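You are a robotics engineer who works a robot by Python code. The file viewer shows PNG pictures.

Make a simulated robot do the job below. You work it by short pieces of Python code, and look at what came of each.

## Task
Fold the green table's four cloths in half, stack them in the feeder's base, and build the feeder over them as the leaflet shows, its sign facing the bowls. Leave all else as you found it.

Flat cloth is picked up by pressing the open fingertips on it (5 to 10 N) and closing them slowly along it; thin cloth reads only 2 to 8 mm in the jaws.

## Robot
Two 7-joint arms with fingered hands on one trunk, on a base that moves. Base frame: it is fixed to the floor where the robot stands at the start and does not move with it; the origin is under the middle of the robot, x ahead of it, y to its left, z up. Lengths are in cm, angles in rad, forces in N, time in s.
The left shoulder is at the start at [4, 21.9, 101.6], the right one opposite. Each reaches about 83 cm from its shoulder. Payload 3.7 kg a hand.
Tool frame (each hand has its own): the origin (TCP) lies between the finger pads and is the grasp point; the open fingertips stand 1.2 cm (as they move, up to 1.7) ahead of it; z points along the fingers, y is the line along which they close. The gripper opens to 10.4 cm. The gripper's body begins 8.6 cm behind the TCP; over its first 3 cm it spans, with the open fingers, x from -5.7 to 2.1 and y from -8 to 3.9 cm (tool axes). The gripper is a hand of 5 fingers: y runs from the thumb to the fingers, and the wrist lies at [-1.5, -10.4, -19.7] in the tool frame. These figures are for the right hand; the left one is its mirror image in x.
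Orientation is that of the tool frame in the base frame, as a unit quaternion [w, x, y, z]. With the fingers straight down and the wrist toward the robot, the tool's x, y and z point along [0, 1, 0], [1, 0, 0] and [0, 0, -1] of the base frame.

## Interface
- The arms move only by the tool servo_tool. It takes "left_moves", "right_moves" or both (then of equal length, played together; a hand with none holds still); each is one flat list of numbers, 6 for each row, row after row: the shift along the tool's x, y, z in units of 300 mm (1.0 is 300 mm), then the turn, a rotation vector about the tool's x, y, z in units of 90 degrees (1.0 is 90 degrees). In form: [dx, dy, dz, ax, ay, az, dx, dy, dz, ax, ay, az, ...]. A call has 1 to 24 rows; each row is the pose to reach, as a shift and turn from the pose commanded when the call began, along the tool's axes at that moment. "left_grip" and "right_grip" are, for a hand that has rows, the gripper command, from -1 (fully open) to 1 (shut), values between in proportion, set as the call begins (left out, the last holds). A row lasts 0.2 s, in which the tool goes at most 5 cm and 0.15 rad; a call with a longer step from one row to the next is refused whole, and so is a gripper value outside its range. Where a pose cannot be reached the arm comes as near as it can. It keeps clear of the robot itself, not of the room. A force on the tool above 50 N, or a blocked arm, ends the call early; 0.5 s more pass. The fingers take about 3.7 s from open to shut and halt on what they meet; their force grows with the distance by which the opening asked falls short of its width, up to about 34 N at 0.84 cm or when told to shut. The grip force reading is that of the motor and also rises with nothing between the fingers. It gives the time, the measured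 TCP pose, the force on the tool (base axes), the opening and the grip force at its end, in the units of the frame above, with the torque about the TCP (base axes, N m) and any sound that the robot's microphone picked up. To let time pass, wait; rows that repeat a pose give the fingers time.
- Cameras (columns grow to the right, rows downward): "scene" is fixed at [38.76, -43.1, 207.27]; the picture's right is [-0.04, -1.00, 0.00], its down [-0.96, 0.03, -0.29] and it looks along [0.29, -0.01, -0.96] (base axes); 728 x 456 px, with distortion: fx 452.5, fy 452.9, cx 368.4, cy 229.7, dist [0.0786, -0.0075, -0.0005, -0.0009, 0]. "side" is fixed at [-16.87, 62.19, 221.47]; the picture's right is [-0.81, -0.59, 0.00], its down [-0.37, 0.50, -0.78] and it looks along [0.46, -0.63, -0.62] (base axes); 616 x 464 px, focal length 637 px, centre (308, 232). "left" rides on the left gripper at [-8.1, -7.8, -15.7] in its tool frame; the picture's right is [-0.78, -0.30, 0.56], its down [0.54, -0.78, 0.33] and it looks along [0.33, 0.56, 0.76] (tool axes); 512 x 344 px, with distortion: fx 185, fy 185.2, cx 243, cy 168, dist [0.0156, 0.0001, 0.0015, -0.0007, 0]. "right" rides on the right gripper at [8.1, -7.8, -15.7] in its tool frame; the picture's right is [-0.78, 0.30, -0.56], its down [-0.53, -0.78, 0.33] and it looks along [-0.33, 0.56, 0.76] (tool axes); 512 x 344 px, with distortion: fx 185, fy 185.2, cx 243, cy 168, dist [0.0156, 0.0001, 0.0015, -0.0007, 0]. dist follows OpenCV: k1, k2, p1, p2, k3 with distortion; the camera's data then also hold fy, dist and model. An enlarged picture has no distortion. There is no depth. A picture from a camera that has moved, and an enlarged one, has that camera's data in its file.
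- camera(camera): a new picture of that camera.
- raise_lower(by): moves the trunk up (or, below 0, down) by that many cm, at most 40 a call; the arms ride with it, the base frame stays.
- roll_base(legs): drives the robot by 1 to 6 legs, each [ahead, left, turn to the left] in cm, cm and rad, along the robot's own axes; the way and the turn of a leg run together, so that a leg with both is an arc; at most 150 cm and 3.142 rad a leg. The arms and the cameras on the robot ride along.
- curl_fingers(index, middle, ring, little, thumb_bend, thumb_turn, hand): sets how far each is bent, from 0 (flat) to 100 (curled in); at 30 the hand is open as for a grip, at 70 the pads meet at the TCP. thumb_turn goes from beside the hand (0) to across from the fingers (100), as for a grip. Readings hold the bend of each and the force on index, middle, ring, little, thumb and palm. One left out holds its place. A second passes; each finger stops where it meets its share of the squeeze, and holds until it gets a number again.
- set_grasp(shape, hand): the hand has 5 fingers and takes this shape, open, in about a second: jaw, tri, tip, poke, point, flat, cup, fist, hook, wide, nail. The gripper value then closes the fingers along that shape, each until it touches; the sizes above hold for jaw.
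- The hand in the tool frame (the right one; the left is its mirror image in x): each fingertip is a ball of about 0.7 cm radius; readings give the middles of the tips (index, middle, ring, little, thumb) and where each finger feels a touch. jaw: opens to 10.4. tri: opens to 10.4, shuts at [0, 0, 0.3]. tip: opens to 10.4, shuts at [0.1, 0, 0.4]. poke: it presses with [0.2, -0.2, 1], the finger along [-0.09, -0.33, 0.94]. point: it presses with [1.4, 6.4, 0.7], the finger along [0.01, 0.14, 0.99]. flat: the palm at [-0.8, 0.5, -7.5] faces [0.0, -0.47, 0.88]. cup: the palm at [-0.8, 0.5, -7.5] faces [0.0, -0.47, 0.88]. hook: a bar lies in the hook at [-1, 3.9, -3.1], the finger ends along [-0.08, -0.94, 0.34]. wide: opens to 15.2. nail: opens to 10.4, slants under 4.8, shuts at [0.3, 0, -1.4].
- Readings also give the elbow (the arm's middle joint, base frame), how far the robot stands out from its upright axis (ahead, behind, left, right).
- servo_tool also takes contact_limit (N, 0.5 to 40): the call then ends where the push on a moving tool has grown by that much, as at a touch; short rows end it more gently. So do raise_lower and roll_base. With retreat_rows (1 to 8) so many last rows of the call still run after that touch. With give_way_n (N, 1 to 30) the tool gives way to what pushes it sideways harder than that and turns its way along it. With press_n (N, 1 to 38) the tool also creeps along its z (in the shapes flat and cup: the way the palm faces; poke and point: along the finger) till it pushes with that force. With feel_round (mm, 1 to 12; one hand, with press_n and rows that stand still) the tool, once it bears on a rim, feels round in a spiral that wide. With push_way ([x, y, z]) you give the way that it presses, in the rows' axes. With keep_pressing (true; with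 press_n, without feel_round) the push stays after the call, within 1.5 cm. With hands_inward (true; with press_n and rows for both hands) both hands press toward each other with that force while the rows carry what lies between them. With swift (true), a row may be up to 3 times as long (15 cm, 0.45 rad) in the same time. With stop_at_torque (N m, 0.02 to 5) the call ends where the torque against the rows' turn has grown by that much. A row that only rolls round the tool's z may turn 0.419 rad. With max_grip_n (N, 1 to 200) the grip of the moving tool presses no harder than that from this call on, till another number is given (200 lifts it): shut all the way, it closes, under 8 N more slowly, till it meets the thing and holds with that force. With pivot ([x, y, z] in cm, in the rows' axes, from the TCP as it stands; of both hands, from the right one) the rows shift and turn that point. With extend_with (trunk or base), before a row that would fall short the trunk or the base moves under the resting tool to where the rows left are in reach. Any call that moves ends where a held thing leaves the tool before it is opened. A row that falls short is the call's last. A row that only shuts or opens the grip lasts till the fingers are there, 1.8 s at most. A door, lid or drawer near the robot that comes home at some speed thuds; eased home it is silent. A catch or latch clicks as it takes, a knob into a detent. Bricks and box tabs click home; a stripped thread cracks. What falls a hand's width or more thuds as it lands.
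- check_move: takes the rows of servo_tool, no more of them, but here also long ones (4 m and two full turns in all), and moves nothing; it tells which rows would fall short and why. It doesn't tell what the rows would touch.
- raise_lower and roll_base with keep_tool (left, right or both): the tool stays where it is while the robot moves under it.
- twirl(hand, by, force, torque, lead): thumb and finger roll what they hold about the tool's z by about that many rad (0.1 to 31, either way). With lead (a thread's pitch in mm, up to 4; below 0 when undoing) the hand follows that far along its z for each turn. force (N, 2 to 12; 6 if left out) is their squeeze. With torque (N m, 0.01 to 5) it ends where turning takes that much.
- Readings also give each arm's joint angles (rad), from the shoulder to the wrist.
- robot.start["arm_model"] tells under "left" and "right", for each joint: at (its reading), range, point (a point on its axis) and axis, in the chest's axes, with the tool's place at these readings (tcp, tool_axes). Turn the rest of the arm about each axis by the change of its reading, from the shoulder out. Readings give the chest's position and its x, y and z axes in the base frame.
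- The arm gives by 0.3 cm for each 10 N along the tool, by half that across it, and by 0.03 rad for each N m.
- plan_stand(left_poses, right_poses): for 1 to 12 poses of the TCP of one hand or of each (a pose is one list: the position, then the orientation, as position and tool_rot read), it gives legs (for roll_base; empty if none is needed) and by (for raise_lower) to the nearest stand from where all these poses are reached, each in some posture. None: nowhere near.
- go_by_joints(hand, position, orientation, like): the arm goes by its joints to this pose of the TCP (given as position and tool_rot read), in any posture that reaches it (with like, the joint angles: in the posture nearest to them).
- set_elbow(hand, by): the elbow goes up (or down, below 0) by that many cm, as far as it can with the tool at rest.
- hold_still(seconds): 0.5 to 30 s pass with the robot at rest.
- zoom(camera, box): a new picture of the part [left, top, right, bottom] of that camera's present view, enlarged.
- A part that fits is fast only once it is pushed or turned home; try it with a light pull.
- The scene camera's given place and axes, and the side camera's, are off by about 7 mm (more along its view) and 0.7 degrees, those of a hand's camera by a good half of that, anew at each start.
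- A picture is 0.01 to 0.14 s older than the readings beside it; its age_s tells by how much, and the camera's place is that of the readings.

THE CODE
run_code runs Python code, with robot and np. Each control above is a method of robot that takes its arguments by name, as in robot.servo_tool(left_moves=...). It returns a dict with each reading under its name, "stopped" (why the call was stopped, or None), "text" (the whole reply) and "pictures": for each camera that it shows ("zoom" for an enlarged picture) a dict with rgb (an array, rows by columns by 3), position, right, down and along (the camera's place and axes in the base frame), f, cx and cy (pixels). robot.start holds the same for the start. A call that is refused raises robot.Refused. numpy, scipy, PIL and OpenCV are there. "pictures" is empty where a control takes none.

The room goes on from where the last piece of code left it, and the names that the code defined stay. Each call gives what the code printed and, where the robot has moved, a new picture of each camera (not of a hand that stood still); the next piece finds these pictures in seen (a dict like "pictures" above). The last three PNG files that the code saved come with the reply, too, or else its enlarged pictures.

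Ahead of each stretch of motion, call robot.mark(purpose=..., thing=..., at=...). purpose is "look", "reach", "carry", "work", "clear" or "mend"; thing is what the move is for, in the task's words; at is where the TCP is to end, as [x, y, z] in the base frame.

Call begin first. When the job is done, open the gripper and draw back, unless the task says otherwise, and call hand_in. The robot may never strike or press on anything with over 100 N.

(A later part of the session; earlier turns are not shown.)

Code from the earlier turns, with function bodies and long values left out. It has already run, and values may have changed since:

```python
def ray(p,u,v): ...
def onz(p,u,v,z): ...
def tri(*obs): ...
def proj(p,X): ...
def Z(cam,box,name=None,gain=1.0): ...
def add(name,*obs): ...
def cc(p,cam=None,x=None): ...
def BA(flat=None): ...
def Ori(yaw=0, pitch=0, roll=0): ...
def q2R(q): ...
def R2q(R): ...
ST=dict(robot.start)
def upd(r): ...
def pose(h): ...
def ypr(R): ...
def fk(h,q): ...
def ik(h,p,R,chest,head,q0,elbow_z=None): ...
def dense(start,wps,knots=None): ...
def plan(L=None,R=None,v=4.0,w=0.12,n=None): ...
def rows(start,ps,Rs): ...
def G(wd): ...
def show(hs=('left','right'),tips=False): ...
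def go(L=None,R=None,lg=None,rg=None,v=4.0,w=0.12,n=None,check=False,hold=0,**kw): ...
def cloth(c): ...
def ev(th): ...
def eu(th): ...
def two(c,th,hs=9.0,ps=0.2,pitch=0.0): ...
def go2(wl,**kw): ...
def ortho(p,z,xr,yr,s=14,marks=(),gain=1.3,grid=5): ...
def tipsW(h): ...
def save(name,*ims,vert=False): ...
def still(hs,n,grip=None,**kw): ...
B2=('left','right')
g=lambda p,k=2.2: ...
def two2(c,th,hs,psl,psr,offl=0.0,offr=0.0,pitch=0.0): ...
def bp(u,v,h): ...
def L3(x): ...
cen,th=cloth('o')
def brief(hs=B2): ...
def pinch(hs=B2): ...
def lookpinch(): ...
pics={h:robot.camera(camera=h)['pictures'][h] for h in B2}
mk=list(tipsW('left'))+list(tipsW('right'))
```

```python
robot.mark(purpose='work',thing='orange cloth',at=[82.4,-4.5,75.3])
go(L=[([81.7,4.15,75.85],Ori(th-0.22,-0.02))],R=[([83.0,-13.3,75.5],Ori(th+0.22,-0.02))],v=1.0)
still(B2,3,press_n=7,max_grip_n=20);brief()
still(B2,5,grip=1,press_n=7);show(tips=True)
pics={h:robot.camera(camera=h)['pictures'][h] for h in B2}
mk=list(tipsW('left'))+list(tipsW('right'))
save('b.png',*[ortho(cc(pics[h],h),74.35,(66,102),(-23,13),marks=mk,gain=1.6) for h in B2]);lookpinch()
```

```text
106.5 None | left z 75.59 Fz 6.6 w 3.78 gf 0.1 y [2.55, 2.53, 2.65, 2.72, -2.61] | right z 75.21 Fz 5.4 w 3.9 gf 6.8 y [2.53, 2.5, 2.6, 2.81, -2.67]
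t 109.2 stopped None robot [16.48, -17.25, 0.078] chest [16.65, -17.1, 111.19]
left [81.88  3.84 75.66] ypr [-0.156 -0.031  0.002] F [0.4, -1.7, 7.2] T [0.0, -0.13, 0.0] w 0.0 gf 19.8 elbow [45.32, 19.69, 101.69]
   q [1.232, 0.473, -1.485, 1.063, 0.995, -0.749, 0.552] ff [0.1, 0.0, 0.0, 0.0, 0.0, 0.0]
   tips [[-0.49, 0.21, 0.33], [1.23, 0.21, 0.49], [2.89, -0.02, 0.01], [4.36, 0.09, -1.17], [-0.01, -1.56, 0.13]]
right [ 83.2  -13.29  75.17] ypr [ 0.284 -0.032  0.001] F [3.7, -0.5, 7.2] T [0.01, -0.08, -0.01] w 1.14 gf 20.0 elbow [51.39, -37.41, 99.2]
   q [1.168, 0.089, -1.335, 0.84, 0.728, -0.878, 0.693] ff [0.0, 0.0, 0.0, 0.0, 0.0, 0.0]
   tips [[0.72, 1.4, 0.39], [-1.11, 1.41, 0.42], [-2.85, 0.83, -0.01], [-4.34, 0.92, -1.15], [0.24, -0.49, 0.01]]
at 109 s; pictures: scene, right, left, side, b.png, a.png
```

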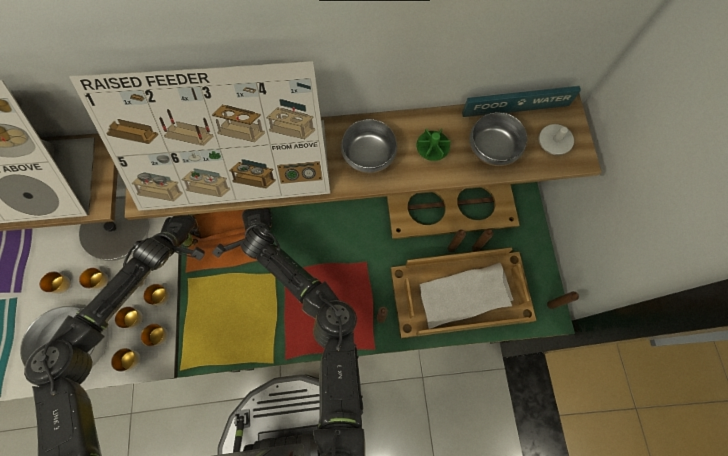

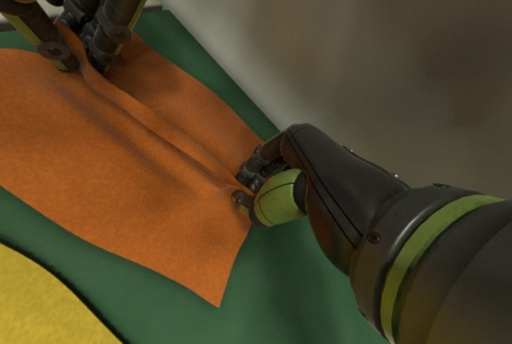

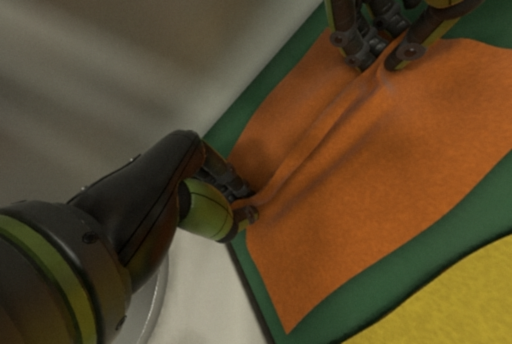

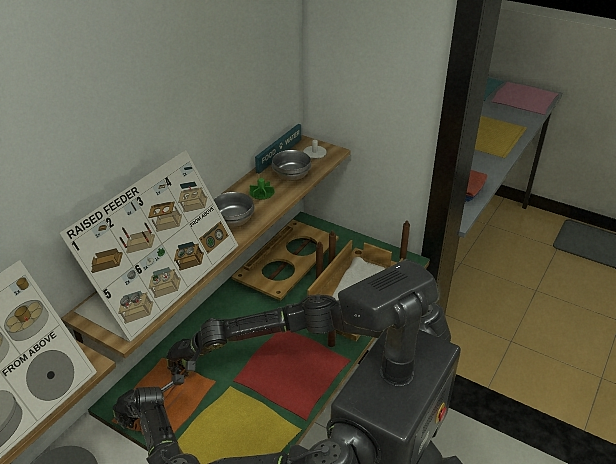

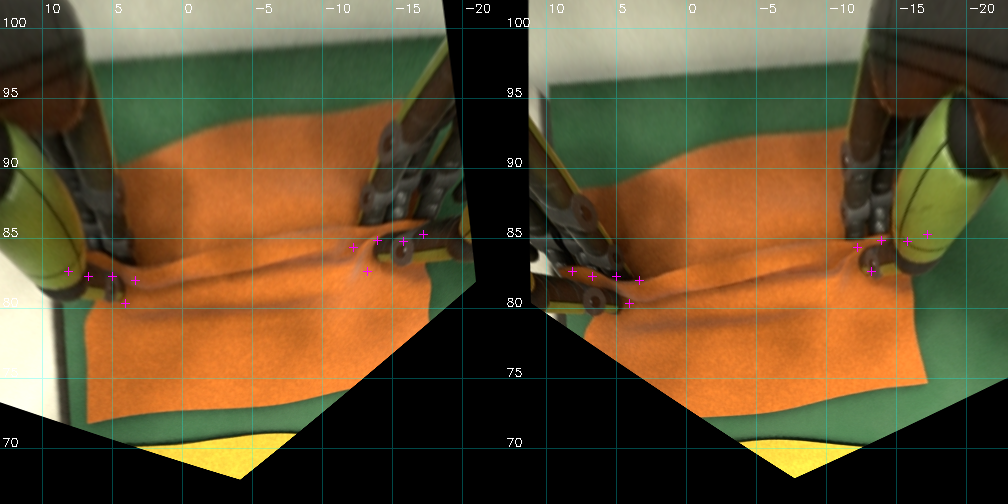

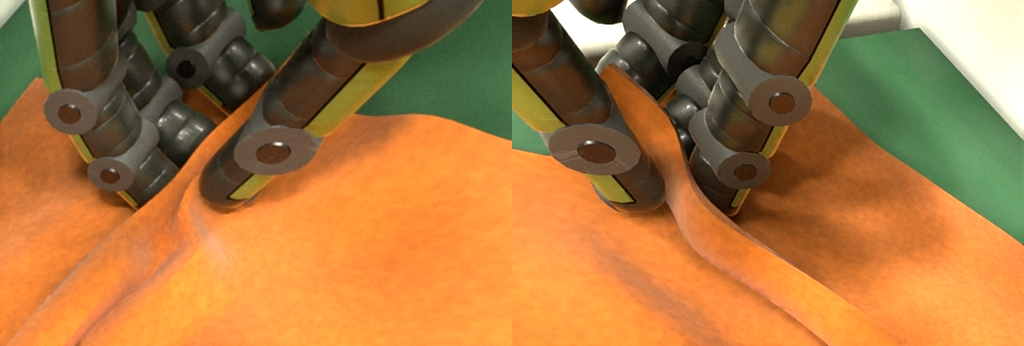

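```python
def offs():
    o={}
    for h in B2:
        t=ST[h+'_fingertips'];o[h]=((t[0][1]+t[1][1])/2+t[4][1])/2
    return o
o=offs();K=dict(hs=8.7,psl=0.22,psr=0.22,offl=o['left'],offr=o['right']);print(K)
robot.mark(purpose='work',thing='orange cloth',at=[67,-6,96])
wl=[two2([81.5,-4.7,80],0.1,**K),two2([75,-5.2,86],0.08,**K),two2([67,-6,97.5],0.078,**K)]
r=go2(wl,check=True)
if 'every row' in r['text']:
    go2(wl,v=2.8);show(tips=True)
c=Z('scene',[380,230,560,345],'c.png',1.5)
```

```text
{'hs': 8.7, 'psl': 0.22, 'psr': 0.22, 'offl': -0.675, 'offr': 0.4574999999999999}
10 rows; every row is in reach
left fingertips at the last pose, as now bent (base frame): [[67.1, 2.2, 96.6], [67.4, 3.9, 96.6], [67.4, 5.5, 97.1], [67.8, 7.0, 98.3], [65.5, 3.0, 96.9]]
right fingertips at the last pose, as now bent (base frame): [[68.4, -13.8, 96.8], [68.9, -15.4, 96.8], [68.9, -17.2, 97.2], [69.4, -18.6, 98.4], [66.8, -14.7, 97.2]]
t 112.3 stopped None robot [16.48, -17.25, 0.078] chest [16.71, -17.03, 111.18]
left [66.94  2.82 97.08] ypr [-0.142  0.013  0.001] F [-0.6, -0.6, 0.0] T [0.01, -0.09, 0.01] w 0.0 gf 19.5 elbow [39.81, 28.9, 111.51]
   q [1.562, 0.838, -1.365, 1.916, 1.148, -1.346, 0.878] ff [0.0, 0.0, 0.0, 0.1, 0.0, 0.0]
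   tips [[-0.49, 0.21, 0.33], [1.23, 0.21, 0.49], [2.89, -0.02, 0.01], [4.36, 0.09, -1.17], [-0.01, -1.5, 0.23]]
right [ 67.3  -14.78  97.16] ypr [0.298 0.011 0.002] F [-0.1, 0.5, -0.2] T [-0.01, -0.01, -0.03] w 1.06 gf 19.7 elbow [52.59, -46.48, 107.31]
   q [1.415, 0.38, -1.187, 1.803, 0.925, -1.62, 1.04] ff [0.0, 0.0, 0.1, 0.0, 0.0, 0.0]
   tips [[0.66, 1.47, 0.48], [-1.09, 1.27, 0.4], [-2.76, 0.69, -0.04], [-4.34, 0.92, -1.15], [0.32, -0.48, 0.01]]
at 112 s; pictures: scene, right, left, side, c.png
```

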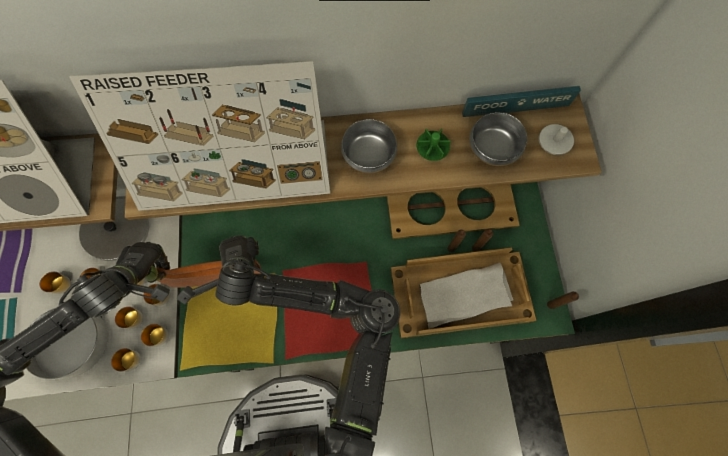

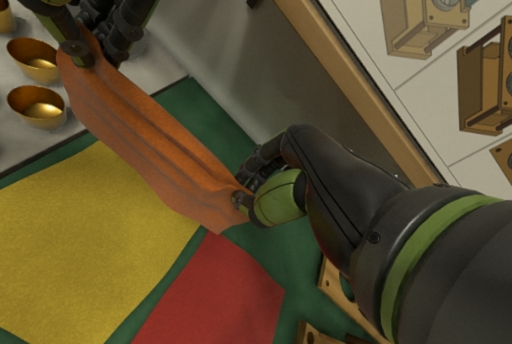

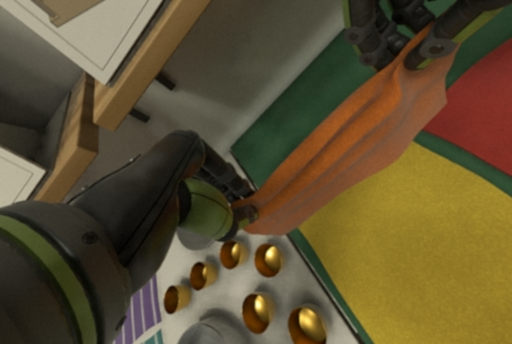

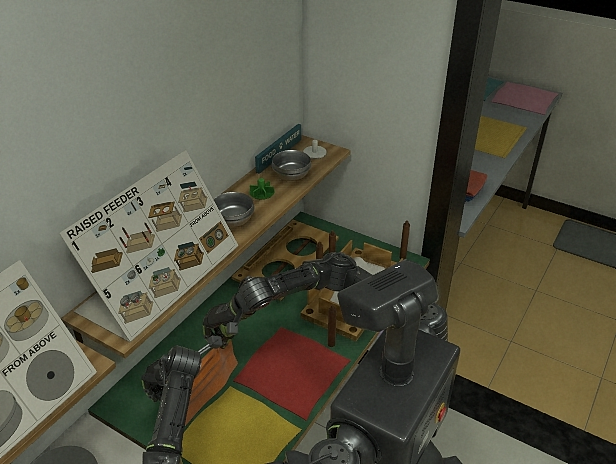

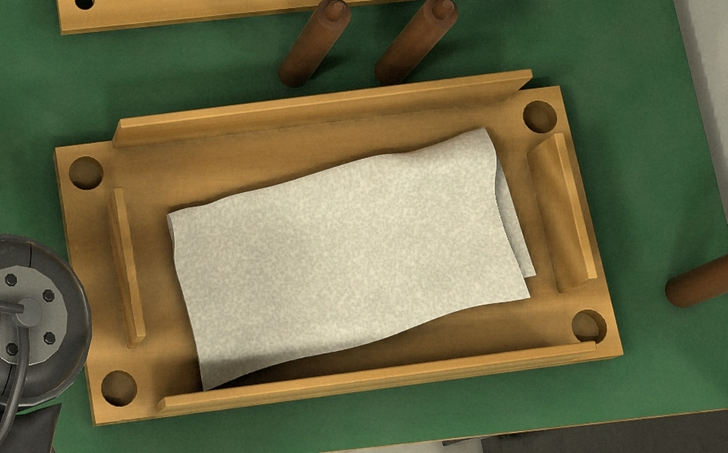

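```python
def basefit(C,px,z=76.45):
    H={k:onz(C,*v,z) for k,v in px.items()}
    cen=sum(H.values())/4;v=H['FL']+H['NL']-H['FR']-H['NR'];return H,cen,np.arctan2(-v[0],v[1])
C=cc(c,'scene')
H,BC,TB=basefit(C,dict(FL=(86,173),FR=(539,116),NR=(589,327),NL=(119,388)));print(H,BC,TB)
print('white',basefit(C,dict(FL=(167,214),FR=(486,128),NR=(529,297),NL=(203,390)),77.1)[1:])
robot.mark(purpose='carry',thing='orange cloth',at=L3(bp(2.7,0,3.3)))
r=upd(robot.roll_base(legs=[[-1.2,-28.0,0]]));show()
TC=TB+0.04
o=offs();K=dict(hs=8.65,psl=0.24,psr=0.2,offl=o['left'],offr=o['right'])
carry=[two2([65,-45,99],TB,**K),two2([61,-60,99.5],TB,**K),two2(bp(-6,0,19),TC,**K),two2(bp(-6.8,0,12.6),TC,**K)]
lay=[two2(bp(u,0,h),TC,**K) for u,h in((-5.9,10.2),(-3.2,8.7),(-0.2,6.5),(1.9,4.3),(2.6,3.1))]
r=go2(carry+lay,check=True)
if 'every row' in r['text']:
    go2(carry,v=3.5)
    go2(lay,v=1.6);show()
sa=Z('side',[280,220,430,350],'b.png',1.6)
c=Z('scene',[380,230,560,345],'c.png',1.5)
```

```text
{'FL': array([ 68.369, -54.657,  76.45 ]), 'FR': array([ 71.534, -88.308,  76.45 ]), 'NR': array([ 56.014, -89.766,  76.45 ]), 'NL': array([ 52.904, -56.11 ,  76.45 ])} [ 62.205 -72.21   76.45 ] 0.09297626340079787
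white (array([ 61.574, -72.955,  77.1  ]), np.float64(0.23306336040186912))
t 114.9 stopped None robot [17.32, -44.88, 0.073] chest [17.6, -44.73, 111.17]
left [ 67.81 -24.9   97.1 ] ypr [-0.142  0.011  0.002] F [-0.5, -0.5, 0.2] T [0.01, -0.06, 0.01] w 0.0 gf 20.1 elbow [40.72, 1.2, 111.51]
   q [1.564, 0.838, -1.365, 1.916, 1.148, -1.346, 0.878] ff [0.0, 0.0, 0.0, 0.1, 0.0, 0.1]
right [ 68.15 -42.43  97.21] ypr [0.298 0.012 0.003] F [-0.1, 0.3, 0.1] T [-0.01, 0.02, -0.02] w 1.06 gf 20.1 elbow [53.5, -74.08, 107.29]
   q [1.415, 0.379, -1.187, 1.803, 0.925, -1.62, 1.04] ff [0.1, 0.0, 0.0, 0.0, 0.0, 0.0]
21 rows; every row is in reach
left fingertips at the last pose, as now bent (base frame): [[64.5, -64.0, 79.1], [64.7, -62.3, 79.0], [64.6, -60.7, 79.5], [65.0, -59.2, 80.7], [62.8, -63.3, 79.2]]
right fingertips at the last pose, as now bent (base frame): [[66.7, -79.5, 79.1], [67.2, -81.3, 79.1], [67.1, -83.1, 79.5], [67.8, -84.4, 80.7], [65.0, -80.5, 79.5]]
t 122.7 stopped None robot [17.31, -44.88, 0.073] chest [17.47, -45.09, 111.21]
left [ 64.31 -63.54  79.6 ] ypr [-0.11  -0.    -0.003] F [-1.2, -0.2, 0.9] T [-0.01, -0.1, 0.01] w 0.0 gf 20.4 elbow [48.71, -31.81, 102.2]
   q [1.264, -0.302, -1.632, 1.21, 0.642, -1.375, 1.438] ff [0.0, 0.0, 0.1, 0.0, 0.1, 0.0]
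right [ 65.48 -80.7   79.61] ypr [ 0.331  0.002 -0.004] F [-0.3, 0.2, 0.7] T [-0.03, 0.03, -0.02] w 1.06 gf 20.3 elbow [30.5, -96.99, 108.09]
   q [0.927, 1.435, -1.251, 1.857, 1.216, -0.661, 0.281] ff [0.0, 0.0, 0.0, 0.0, 0.0, 0.0]
at 123 s; pictures: scene, right, left, side, b.png, c.png
```

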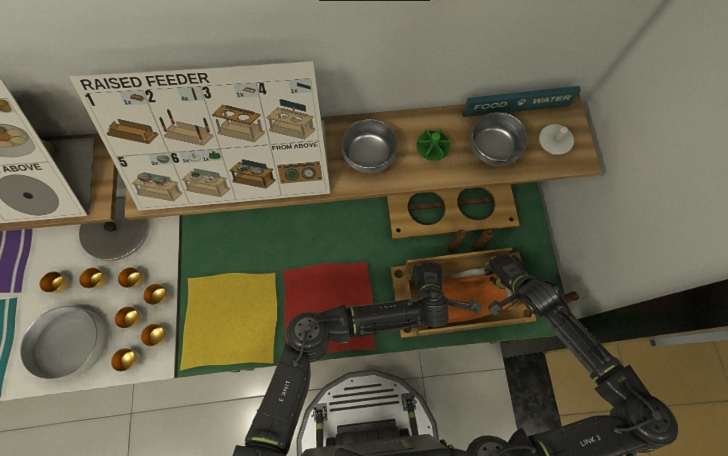

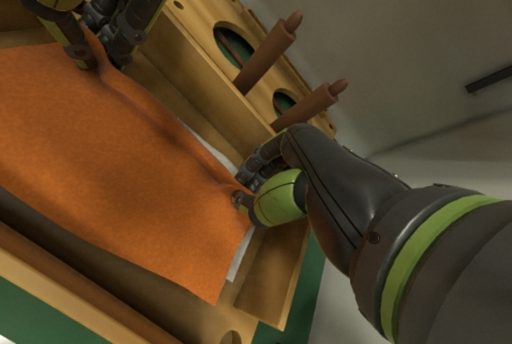

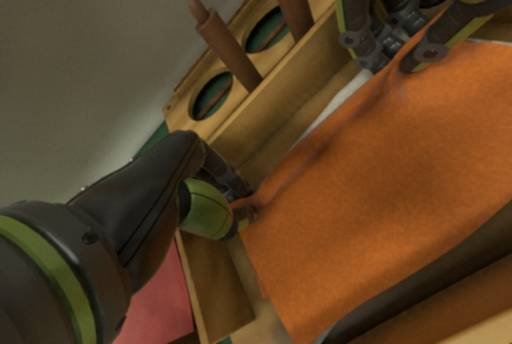

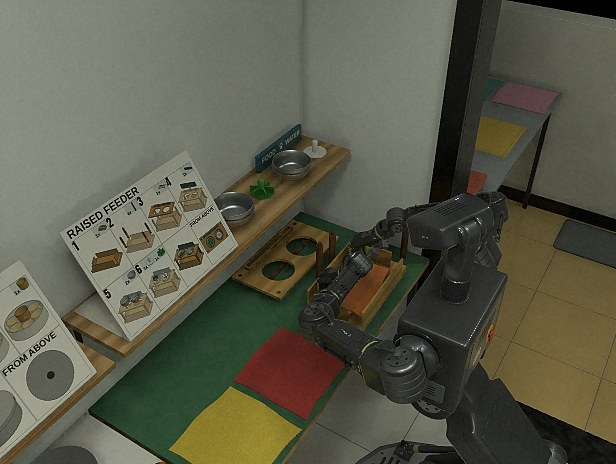

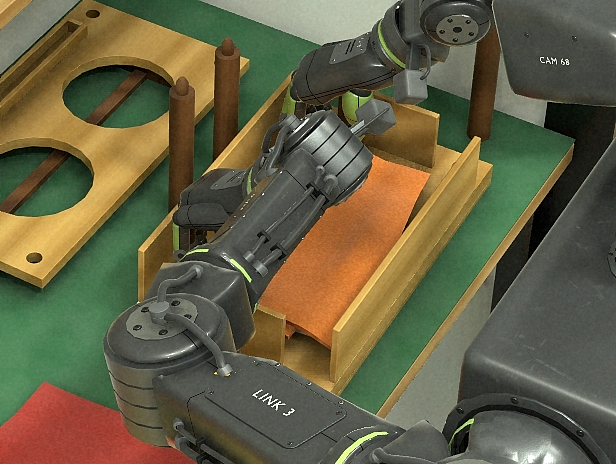

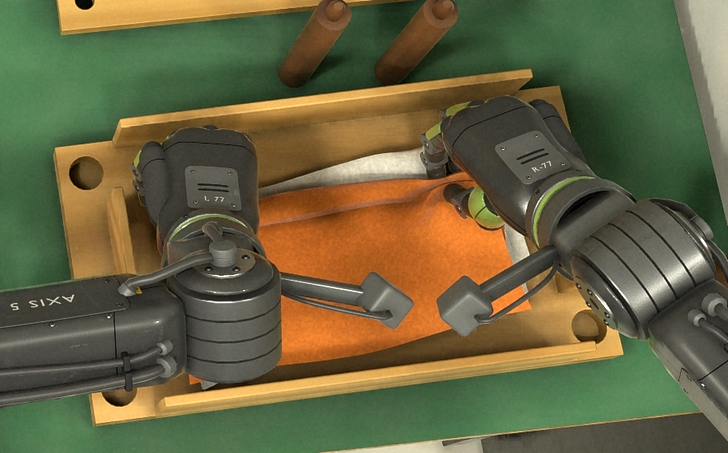

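```python
a=Z('left',[200,180,400,344],'a.png',2.0)
sa=Z('side',[325,280,385,325],'b.png',1.8)
mk=list(tipsW('left'))+list(tipsW('right'))
save('c.png',*([ortho(cc(seen[h],h),77.7,(48,76),(-93,-51),s=13,marks=mk,gain=1.8) for h in('left','right')]))
```

```text
at 123 s; pictures: a.png, b.png, c.png
```

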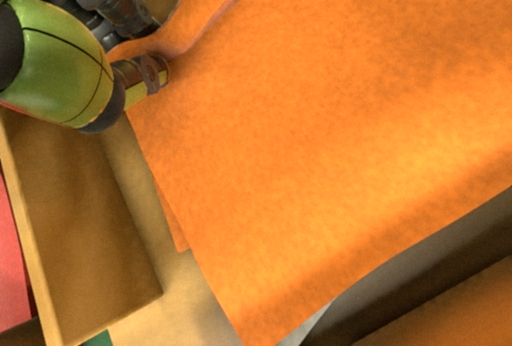

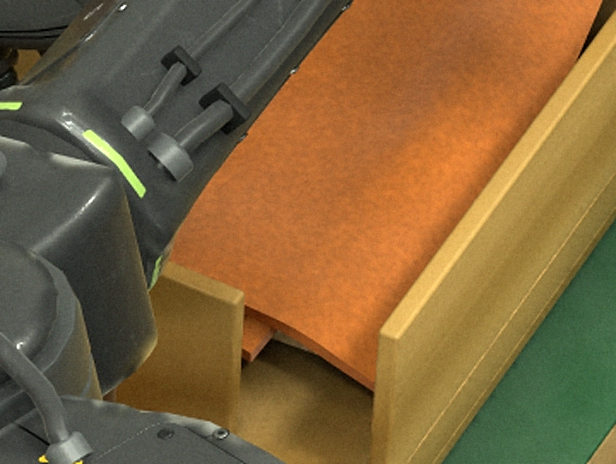

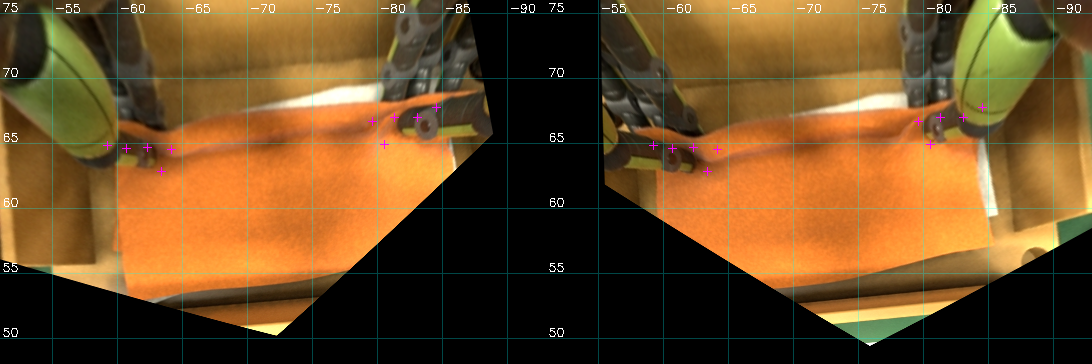

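```python
robot.mark(purpose='mend',thing='orange cloth',at=L3(pose('left')[0]-1.6*eu(TB)))
print(ST['left_bend'],ST['left_fingertips'])
pl,Rl=pose('left')
go(L=[(pl-1.6*eu(TB),Rl)],v=0.8)
r=upd(robot.curl_fingers(hand='left',thumb_bend=90));print(ST['left_bend'],ST['left_fingertips'],ST['left_grip_force'],ST['left_finger forces'])
b0=ST['left_bend']
r=upd(robot.curl_fingers(hand='left',index=b0[0]-6,middle=b0[1]-6,ring=b0[2]-6,little=b0[3]-6));print(ST['left_bend'],ST['left_fingertips'],ST['left_grip_force'],ST['left_finger forces'],r['stopped'])
a=Z('left',[200,150,400,344],'a.png',2.0);b=Z('right',[30,0,200,120],'b.png',2.0)
```

```text
[70.0, 71.0, 72.0, 72.0, 64.0, 100.0] [[-0.55, 0.28, 0.41], [1.23, 0.21, 0.49], [2.89, -0.02, 0.01], [4.36, 0.09, -1.17], [-0.01, -1.5, 0.23]]
[70.0, 71.0, 72.0, 72.0, 65.0, 100.0] [[-0.55, 0.28, 0.41], [1.23, 0.21, 0.49], [2.89, -0.02, 0.01], [4.36, 0.09, -1.17], [-0.01, -1.5, 0.23]] 0.1 [0.0, 0.0, 0.1, 0.1, 0.0, 0.1]
[50.0, 61.0, 66.0, 66.0, 81.0, 100.0] [[-0.65, 2.93, 0.74], [1.16, 1.82, 0.55], [2.81, 1.28, 0.06], [4.28, 1.43, -1.21], [-0.5, 1.5, -0.81]] 0.0 [0.0, 0.0, 0.1, 0.1, 0.0, 0.1] None
at 126 s; pictures: scene, left, side, a.png, b.png
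```

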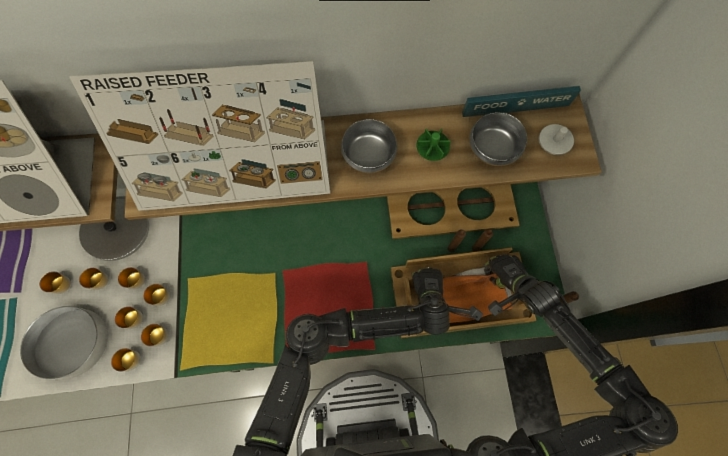

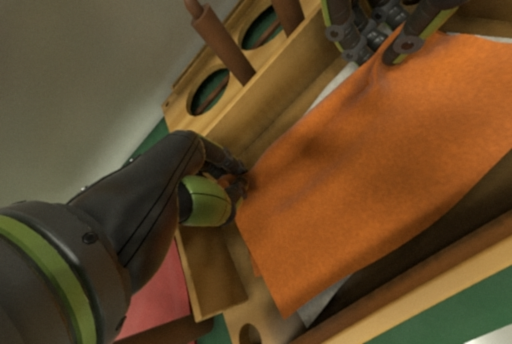

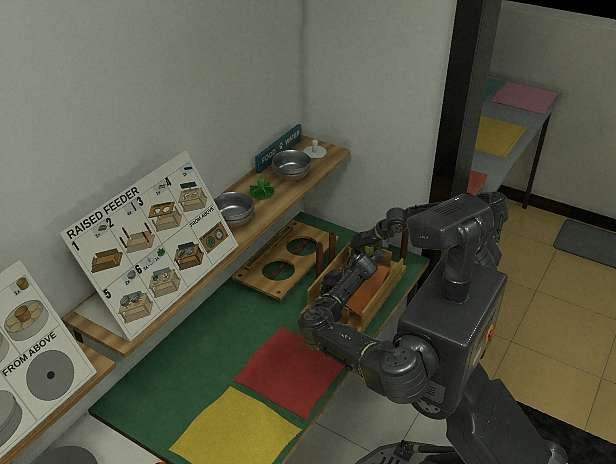

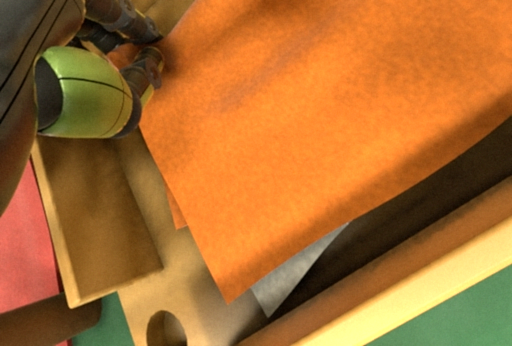

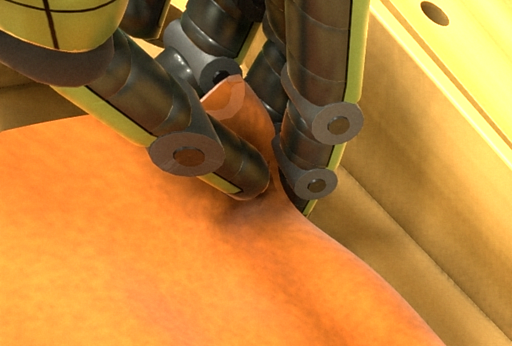

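```python
A_=cc(a,'left')
print('top',onz(A_,228,303,77.2),'bottom',onz(A_,176,229,77.0),'white',onz(A_,268,317,77.1))
sa=Z('side',[325,280,385,325],'b.png',1.8);show(tips=True)
```

```text
top [ 53.162 -60.788  77.2  ] bottom [ 56.983 -59.52   77.   ] white [ 52.116 -62.295  77.1  ]
t 126.2 stopped None robot [17.31, -44.88, 0.073] chest [17.48, -45.09, 111.16]
left [ 62.71 -63.6   79.53] ypr [-0.11  -0.001 -0.001] F [-0.7, 0.1, 0.2] T [0.0, -0.09, 0.01] w 0.62 gf 0.0 elbow [48.4, -31.59, 100.91]
   q [1.218, -0.293, -1.599, 1.271, 0.583, -1.436, 1.445] ff [0.0, 0.0, 0.1, 0.1, 0.0, 0.1]
   tips [[-0.65, 2.93, 0.74], [1.16, 1.82, 0.55], [2.81, 1.28, 0.06], [4.28, 1.43, -1.21], [-0.5, 1.5, -0.81]]
right [ 65.5  -80.73  79.59] ypr [ 0.331  0.002 -0.004] F [-0.2, 0.2, 0.7] T [-0.02, 0.04, -0.02] w 1.06 gf 20.5 elbow [30.51, -96.98, 108.0]
   q [0.927, 1.436, -1.251, 1.857, 1.216, -0.661, 0.279] ff [0.1, 0.0, 0.0, 0.0, 0.0, 0.0]
   tips [[0.66, 1.47, 0.48], [-1.09, 1.27, 0.4], [-2.76, 0.69, -0.04], [-4.34, 0.92, -1.15], [0.32, -0.48, 0.01]]
at 126 s; pictures: b.png
```

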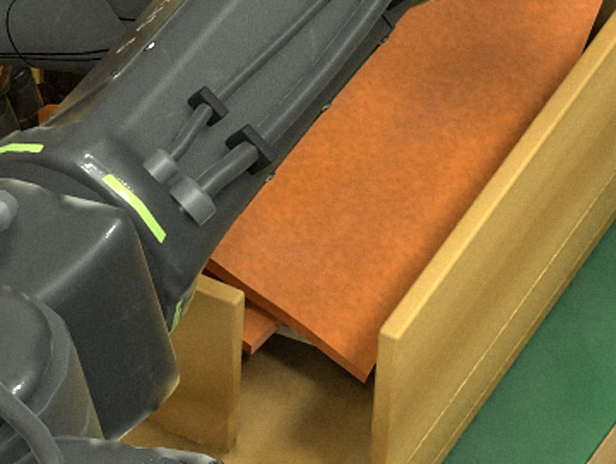

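```python
pl,Rl=pose('left')
go(L=[(pl-1.6*eu(TB),Rl)],v=0.8)
r=upd(robot.curl_fingers(hand='left',thumb_bend=100));print(ST['left_bend'],ST['left_fingertips'])
r=upd(robot.curl_fingers(hand='left',index=52,middle=50,ring=52,little=52));print(ST['left_bend'],ST['left_fingertips'],r['stopped'],ST['left_wrist_force'])
a=Z('left',[200,150,400,344],'a.png',2.0);b=Z('right',[30,0,200,120],'b.png',2.0)
```

```text
[48.0, 62.0, 66.0, 66.0, 87.0, 100.0] [[-0.67, 3.24, 0.7], [1.23, 1.76, 0.56], [2.81, 1.28, 0.06], [4.28, 1.43, -1.21], [-0.77, 2.41, -1.56]]
[47.0, 50.0, 52.0, 52.0, 100.0, 83.0] [[-0.48, 3.72, 0.44], [1.2, 3.31, 0.34], [2.76, 3.05, 0.0], [4.35, 3.31, -1.17], [-0.7, 3.05, -2.29]] None [-0.4, -0.1, 0.1]
at 130 s; pictures: scene, left, side, a.png, b.png
```

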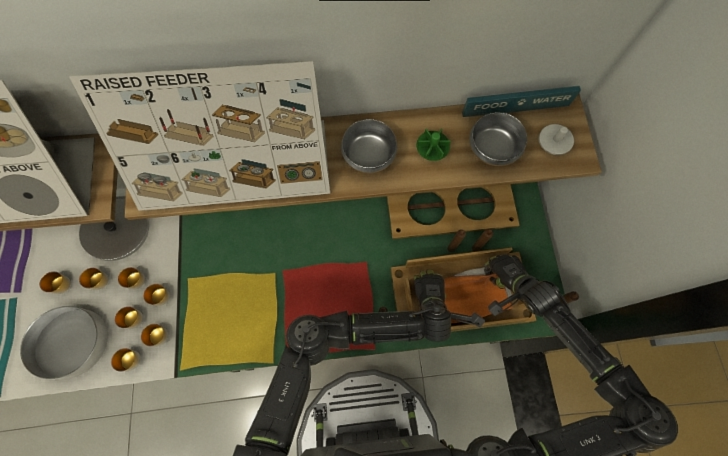

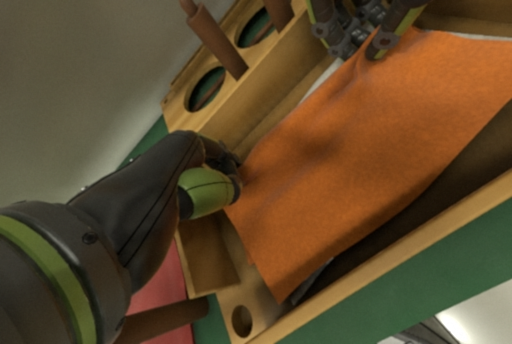

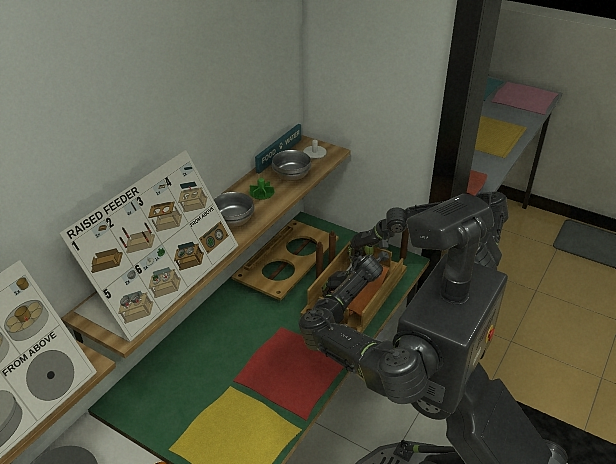

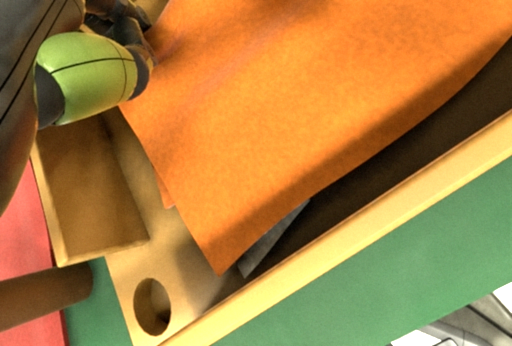

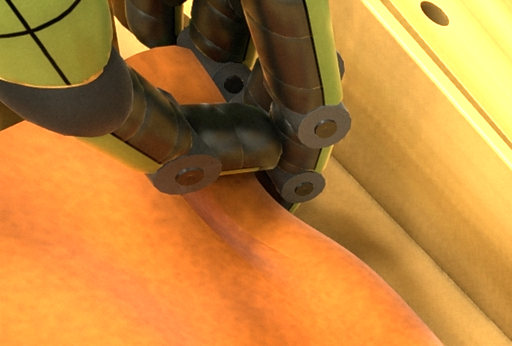

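```python
A_=cc(a,'left')
print('top',onz(A_,219,275,77.2),'bottom',onz(A_,165,208,77.0),'white',onz(A_,245,278,77.1))
sa=Z('side',[305,250,385,325],'b.png',1.8);c=Z('scene',[395,255,485,330],'c.png',1.6);b=Z('right',[0,0,220,170],'a.png',2.0)
```

```text
top [ 52.683 -61.154  77.2  ] bottom [ 56.618 -59.566  77.   ] white [ 52.117 -62.306  77.1  ]
at 130 s; pictures: b.png, c.png, a.png
```

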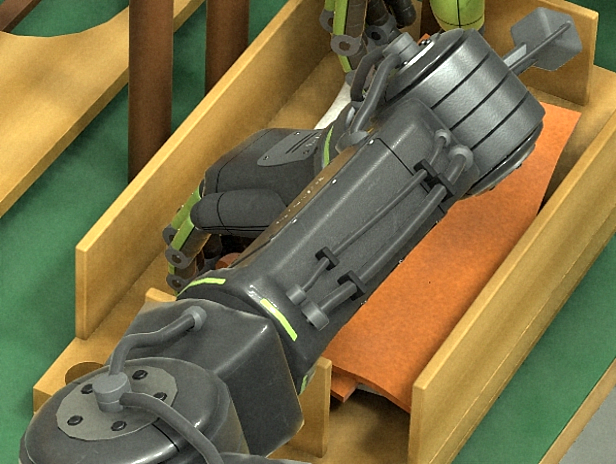

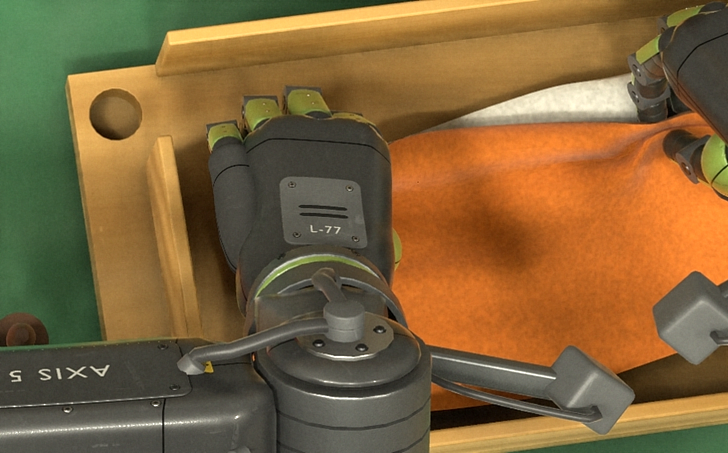

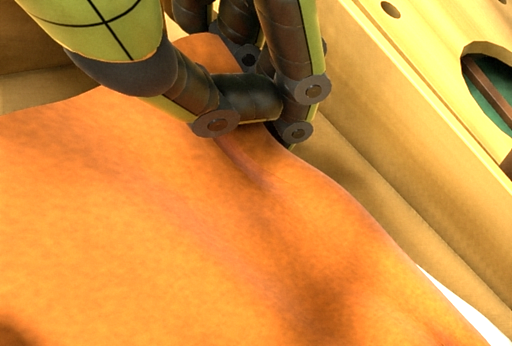

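```python
robot.mark(purpose='mend',thing='orange cloth',at=L3(pose('left')[0]))
pl,Rl=pose('left')
go(L=[(pl+[0,0,0.9],Rl)],v=1)
r=upd(robot.curl_fingers(hand='left',thumb_bend=53,thumb_turn=100));print(ST['left_bend'],ST['left_fingertips'],tipsW('left')[4])
f0=np.array(ST['left_wrist_force']);print(f0)
b=Z('right',[0,0,220,170]);ims=[g(b,2.0)]
go(L=[(pl+[0,0,-0.2],Rl)],v=0.6,hold=2);print(ST['left_position'],np.array(ST['left_wrist_force'])-f0,ST['left_finger forces'])
b=Z('right',[0,0,220,170]);ims.append(g(b,2.0));save('b.png',*ims)
a=Z('left',[200,150,400,344],'a.png',2.0)
```

```text
[52.0, 50.0, 52.0, 52.0, 57.0, 100.0] [[-0.64, 3.05, 0.42], [1.2, 3.31, 0.34], [2.76, 3.05, 0.0], [4.35, 3.31, -1.17], [-0.03, -2.34, 0.28]] [ 58.8   -63.559  80.21 ]
[-0.8 -0.2  0.2]
[61.15, -63.85, 79.38] [0.3 0.8 1.5] [0.0, 0.0, 0.0, 0.0, 0.0, 0.0]
at 133 s; pictures: scene, left, side, b.png, a.png
```

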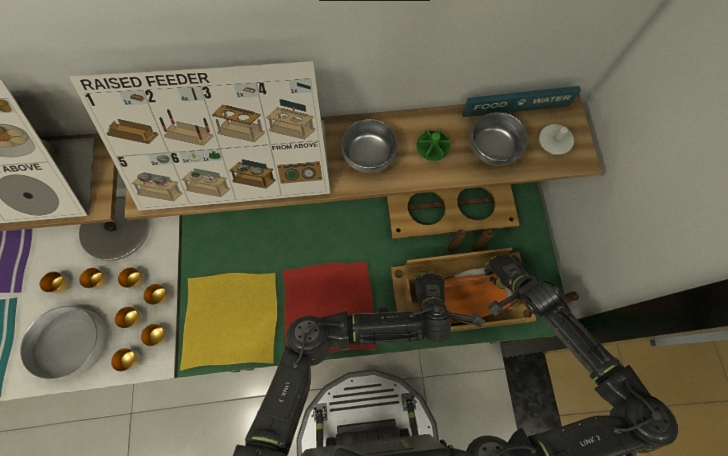

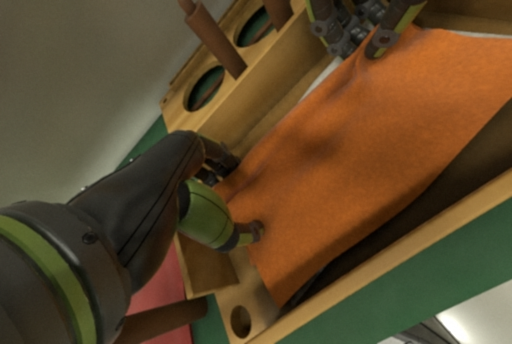

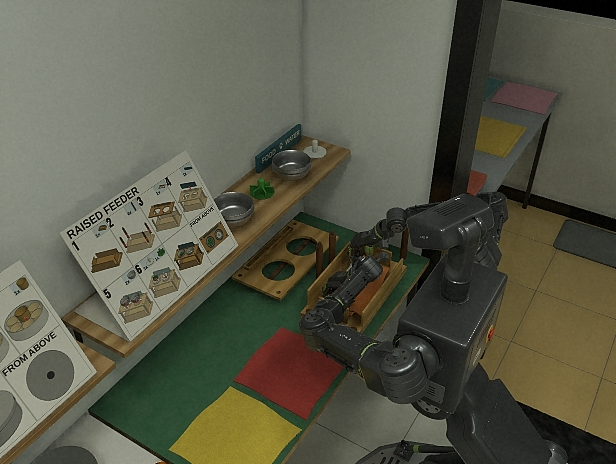

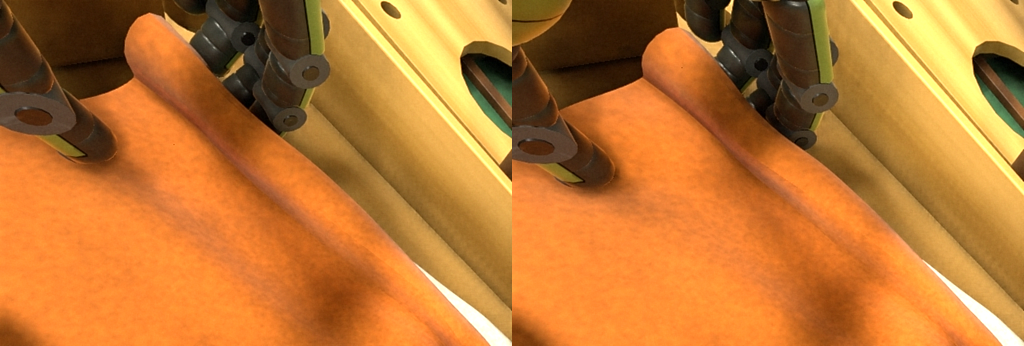

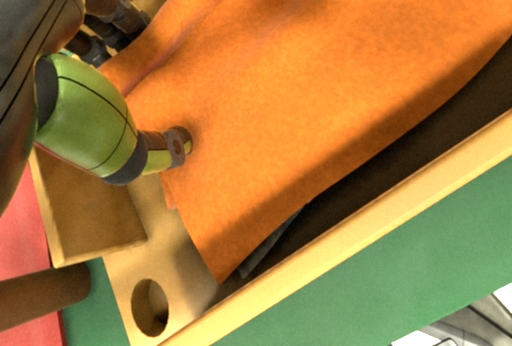

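```python
pl,Rl=pose('left')
go(L=[(pl+2.6*eu(TB)+[0,0,0.05],Rl)],v=0.5);print(ST['left_position'],np.array(ST['left_wrist_force'])-f0,ST['left_finger forces'])
b=Z('right',[0,0,220,170],'b.png',2.0)
a=Z('left',[200,150,400,344],'a.png',2.0)
sa=Z('side',[325,280,385,325],'c.png',1.8)
```

```text
[63.69, -63.63, 79.4] [-1.7  0.2  0.9] [0.0, 0.9, 0.1, 0.0, 0.1, 0.0]
at 135 s; pictures: scene, left, side, b.png, a.png, c.png
```

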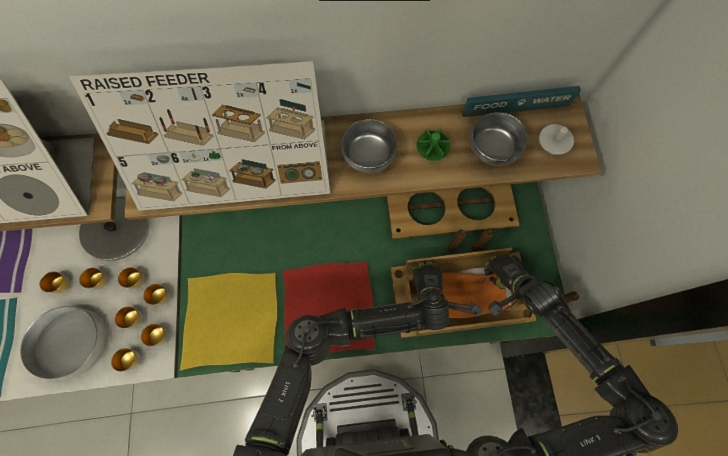

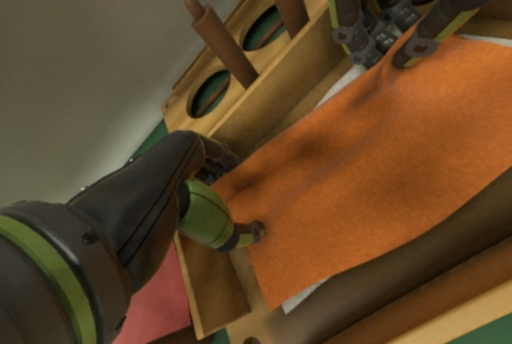

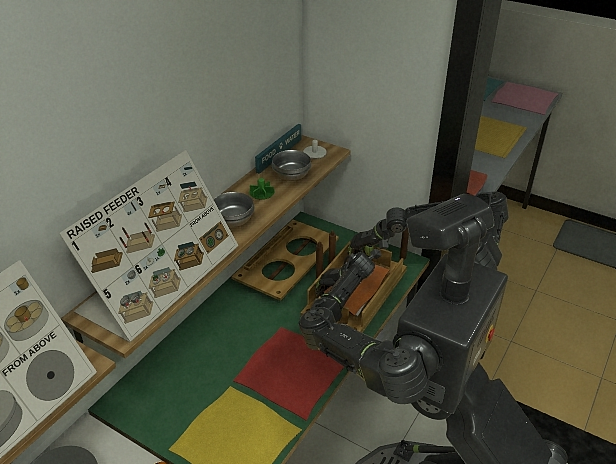

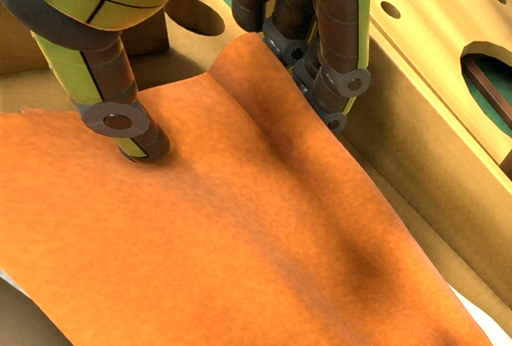

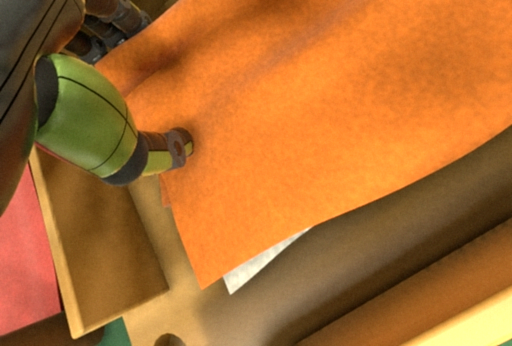

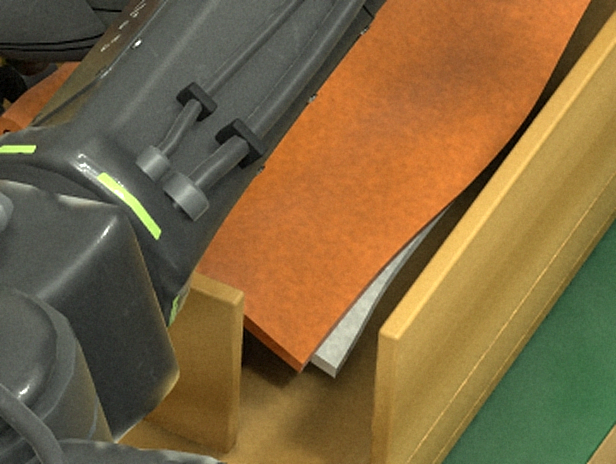

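```python
A_=cc(a,'left')
print('top',onz(A_,202,289,77.2),'bottom',onz(A_,165,208,77.0),'white',onz(A_,230,295,77.1))
pl,Rl=pose('left')
go(L=[(pl+0.1*eu(TB)+[0,0,0.45],Rl),(pl+0.9*eu(TB)+[0,0,0.45],Rl)],lg=1,n=5,max_grip_n=20);still(('left',),3);show(tips=True)
b=Z('right',[0,0,220,170],'b.png',2.0)
a=Z('left',[200,150,400,344],'a.png',2.0)
```

```text
top [ 55.043 -59.827  77.2  ] bottom [ 59.132 -59.425  77.   ] white [ 54.347 -61.06   77.1  ]
t 137.6 stopped None robot [17.31, -44.88, 0.073] chest [17.49, -45.09, 111.16]
left [ 64.62 -63.53  79.83] ypr [-0.11  -0.001 -0.001] F [-1.0, -0.1, 0.3] T [0.02, -0.1, 0.02] w 0.0 gf 20.1 elbow [48.3, -31.9, 101.02]
   q [1.218, -0.3, -1.567, 1.201, 0.583, -1.403, 1.386] ff [0.1, 0.1, 0.1, 0.0, 0.1, 0.0]
   tips [[-0.78, 0.43, 0.46], [1.08, 0.59, 0.5], [2.81, 0.11, 0.15], [4.17, 0.19, -1.25], [-0.16, -1.45, 0.41]]
right [ 65.5  -80.74  79.59] ypr [ 0.331  0.002 -0.004] F [-0.2, 0.1, 0.5] T [-0.01, -0.01, -0.02] w 1.06 gf 20.2 elbow [30.51, -96.98, 108.0]
   q [0.927, 1.436, -1.251, 1.857, 1.216, -0.661, 0.279] ff [0.0, 0.0, 0.0, 0.1, 0.1, 0.1]
   tips [[0.66, 1.47, 0.48], [-1.09, 1.27, 0.4], [-2.76, 0.69, -0.04], [-4.34, 0.92, -1.15], [0.32, -0.48, 0.01]]
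at 138 s; pictures: scene, left, side, b.png, a.png
```

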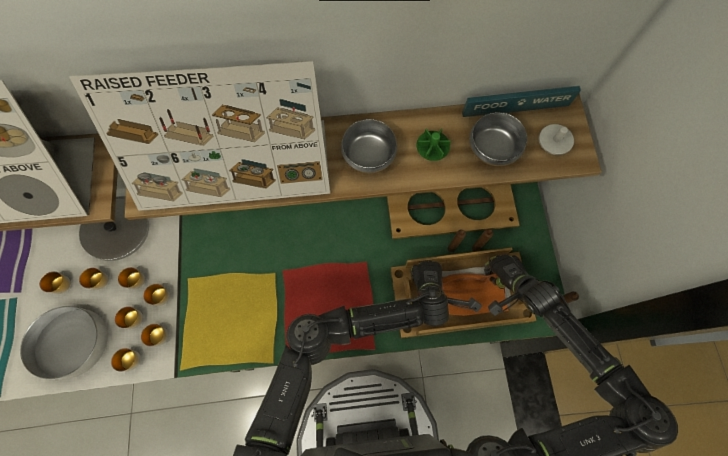

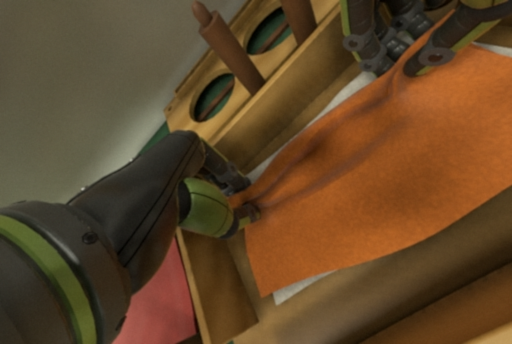

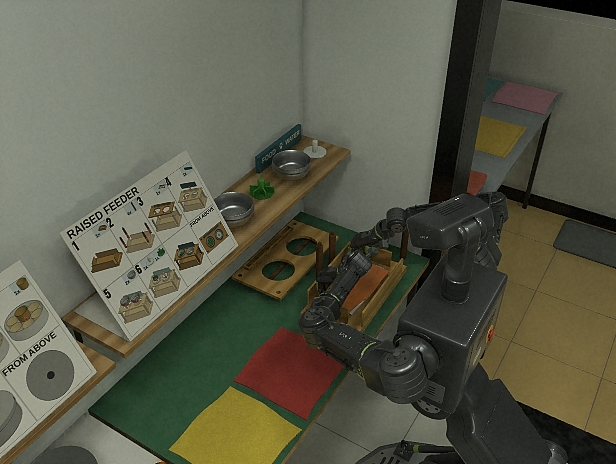

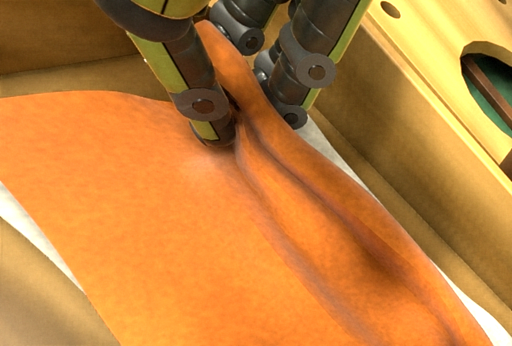

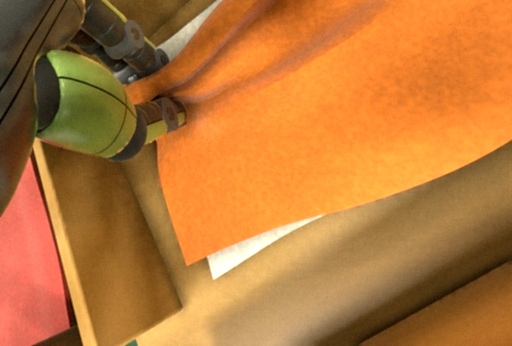

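```python
robot.mark(purpose='mend',thing='orange cloth',at=L3(bp(0,0,15)))
o=offs();K=dict(hs=8.6,psl=0.24,psr=0.2,offl=o['left'],offr=o['right']);print(K)
wl=[two2(bp(u,0,h),TC,**K) for u,h in((1.2,6),(-0.8,10),(-1,15))]
go2(wl,v=2.0);show()
sa=Z('side',[310,240,400,330],'c.png',1.8)
a=Z('left',[210,120,360,270],'a.png',2.0);b=Z('right',[20,10,170,160],'b.png',2.0)
```

```text
{'hs': 8.6, 'psl': 0.24, 'psr': 0.2, 'offl': -0.47, 'offr': 0.44500000000000006}
t 140.0 stopped None robot [17.31, -44.88, 0.073] chest [17.49, -45.11, 111.16]
left [ 60.58 -63.81  91.42] ypr [-0.108  0.     0.003] F [-0.8, -0.1, 0.3] T [0.02, -0.1, 0.02] w 0.0 gf 19.8 elbow [50.2, -31.6, 109.8]
   q [1.518, -0.297, -1.522, 1.419, 0.864, -1.59, 1.504] ff [0.0, 0.0, 0.1, 0.0, 0.0, 0.0]
right [ 61.93 -80.99  91.46] ypr [ 0.341  0.003 -0.002] F [0.0, -0.3, 0.0] T [0.04, 0.0, 0.0] w 1.06 gf 19.7 elbow [25.89, -97.99, 111.92]
   q [1.087, 1.62, -1.096, 2.047, 1.456, -0.922, 0.211] ff [0.0, 0.0, 0.0, 0.0, 0.1, 0.0]
at 140 s; pictures: scene, right, left, side, c.png, a.png, b.png
```

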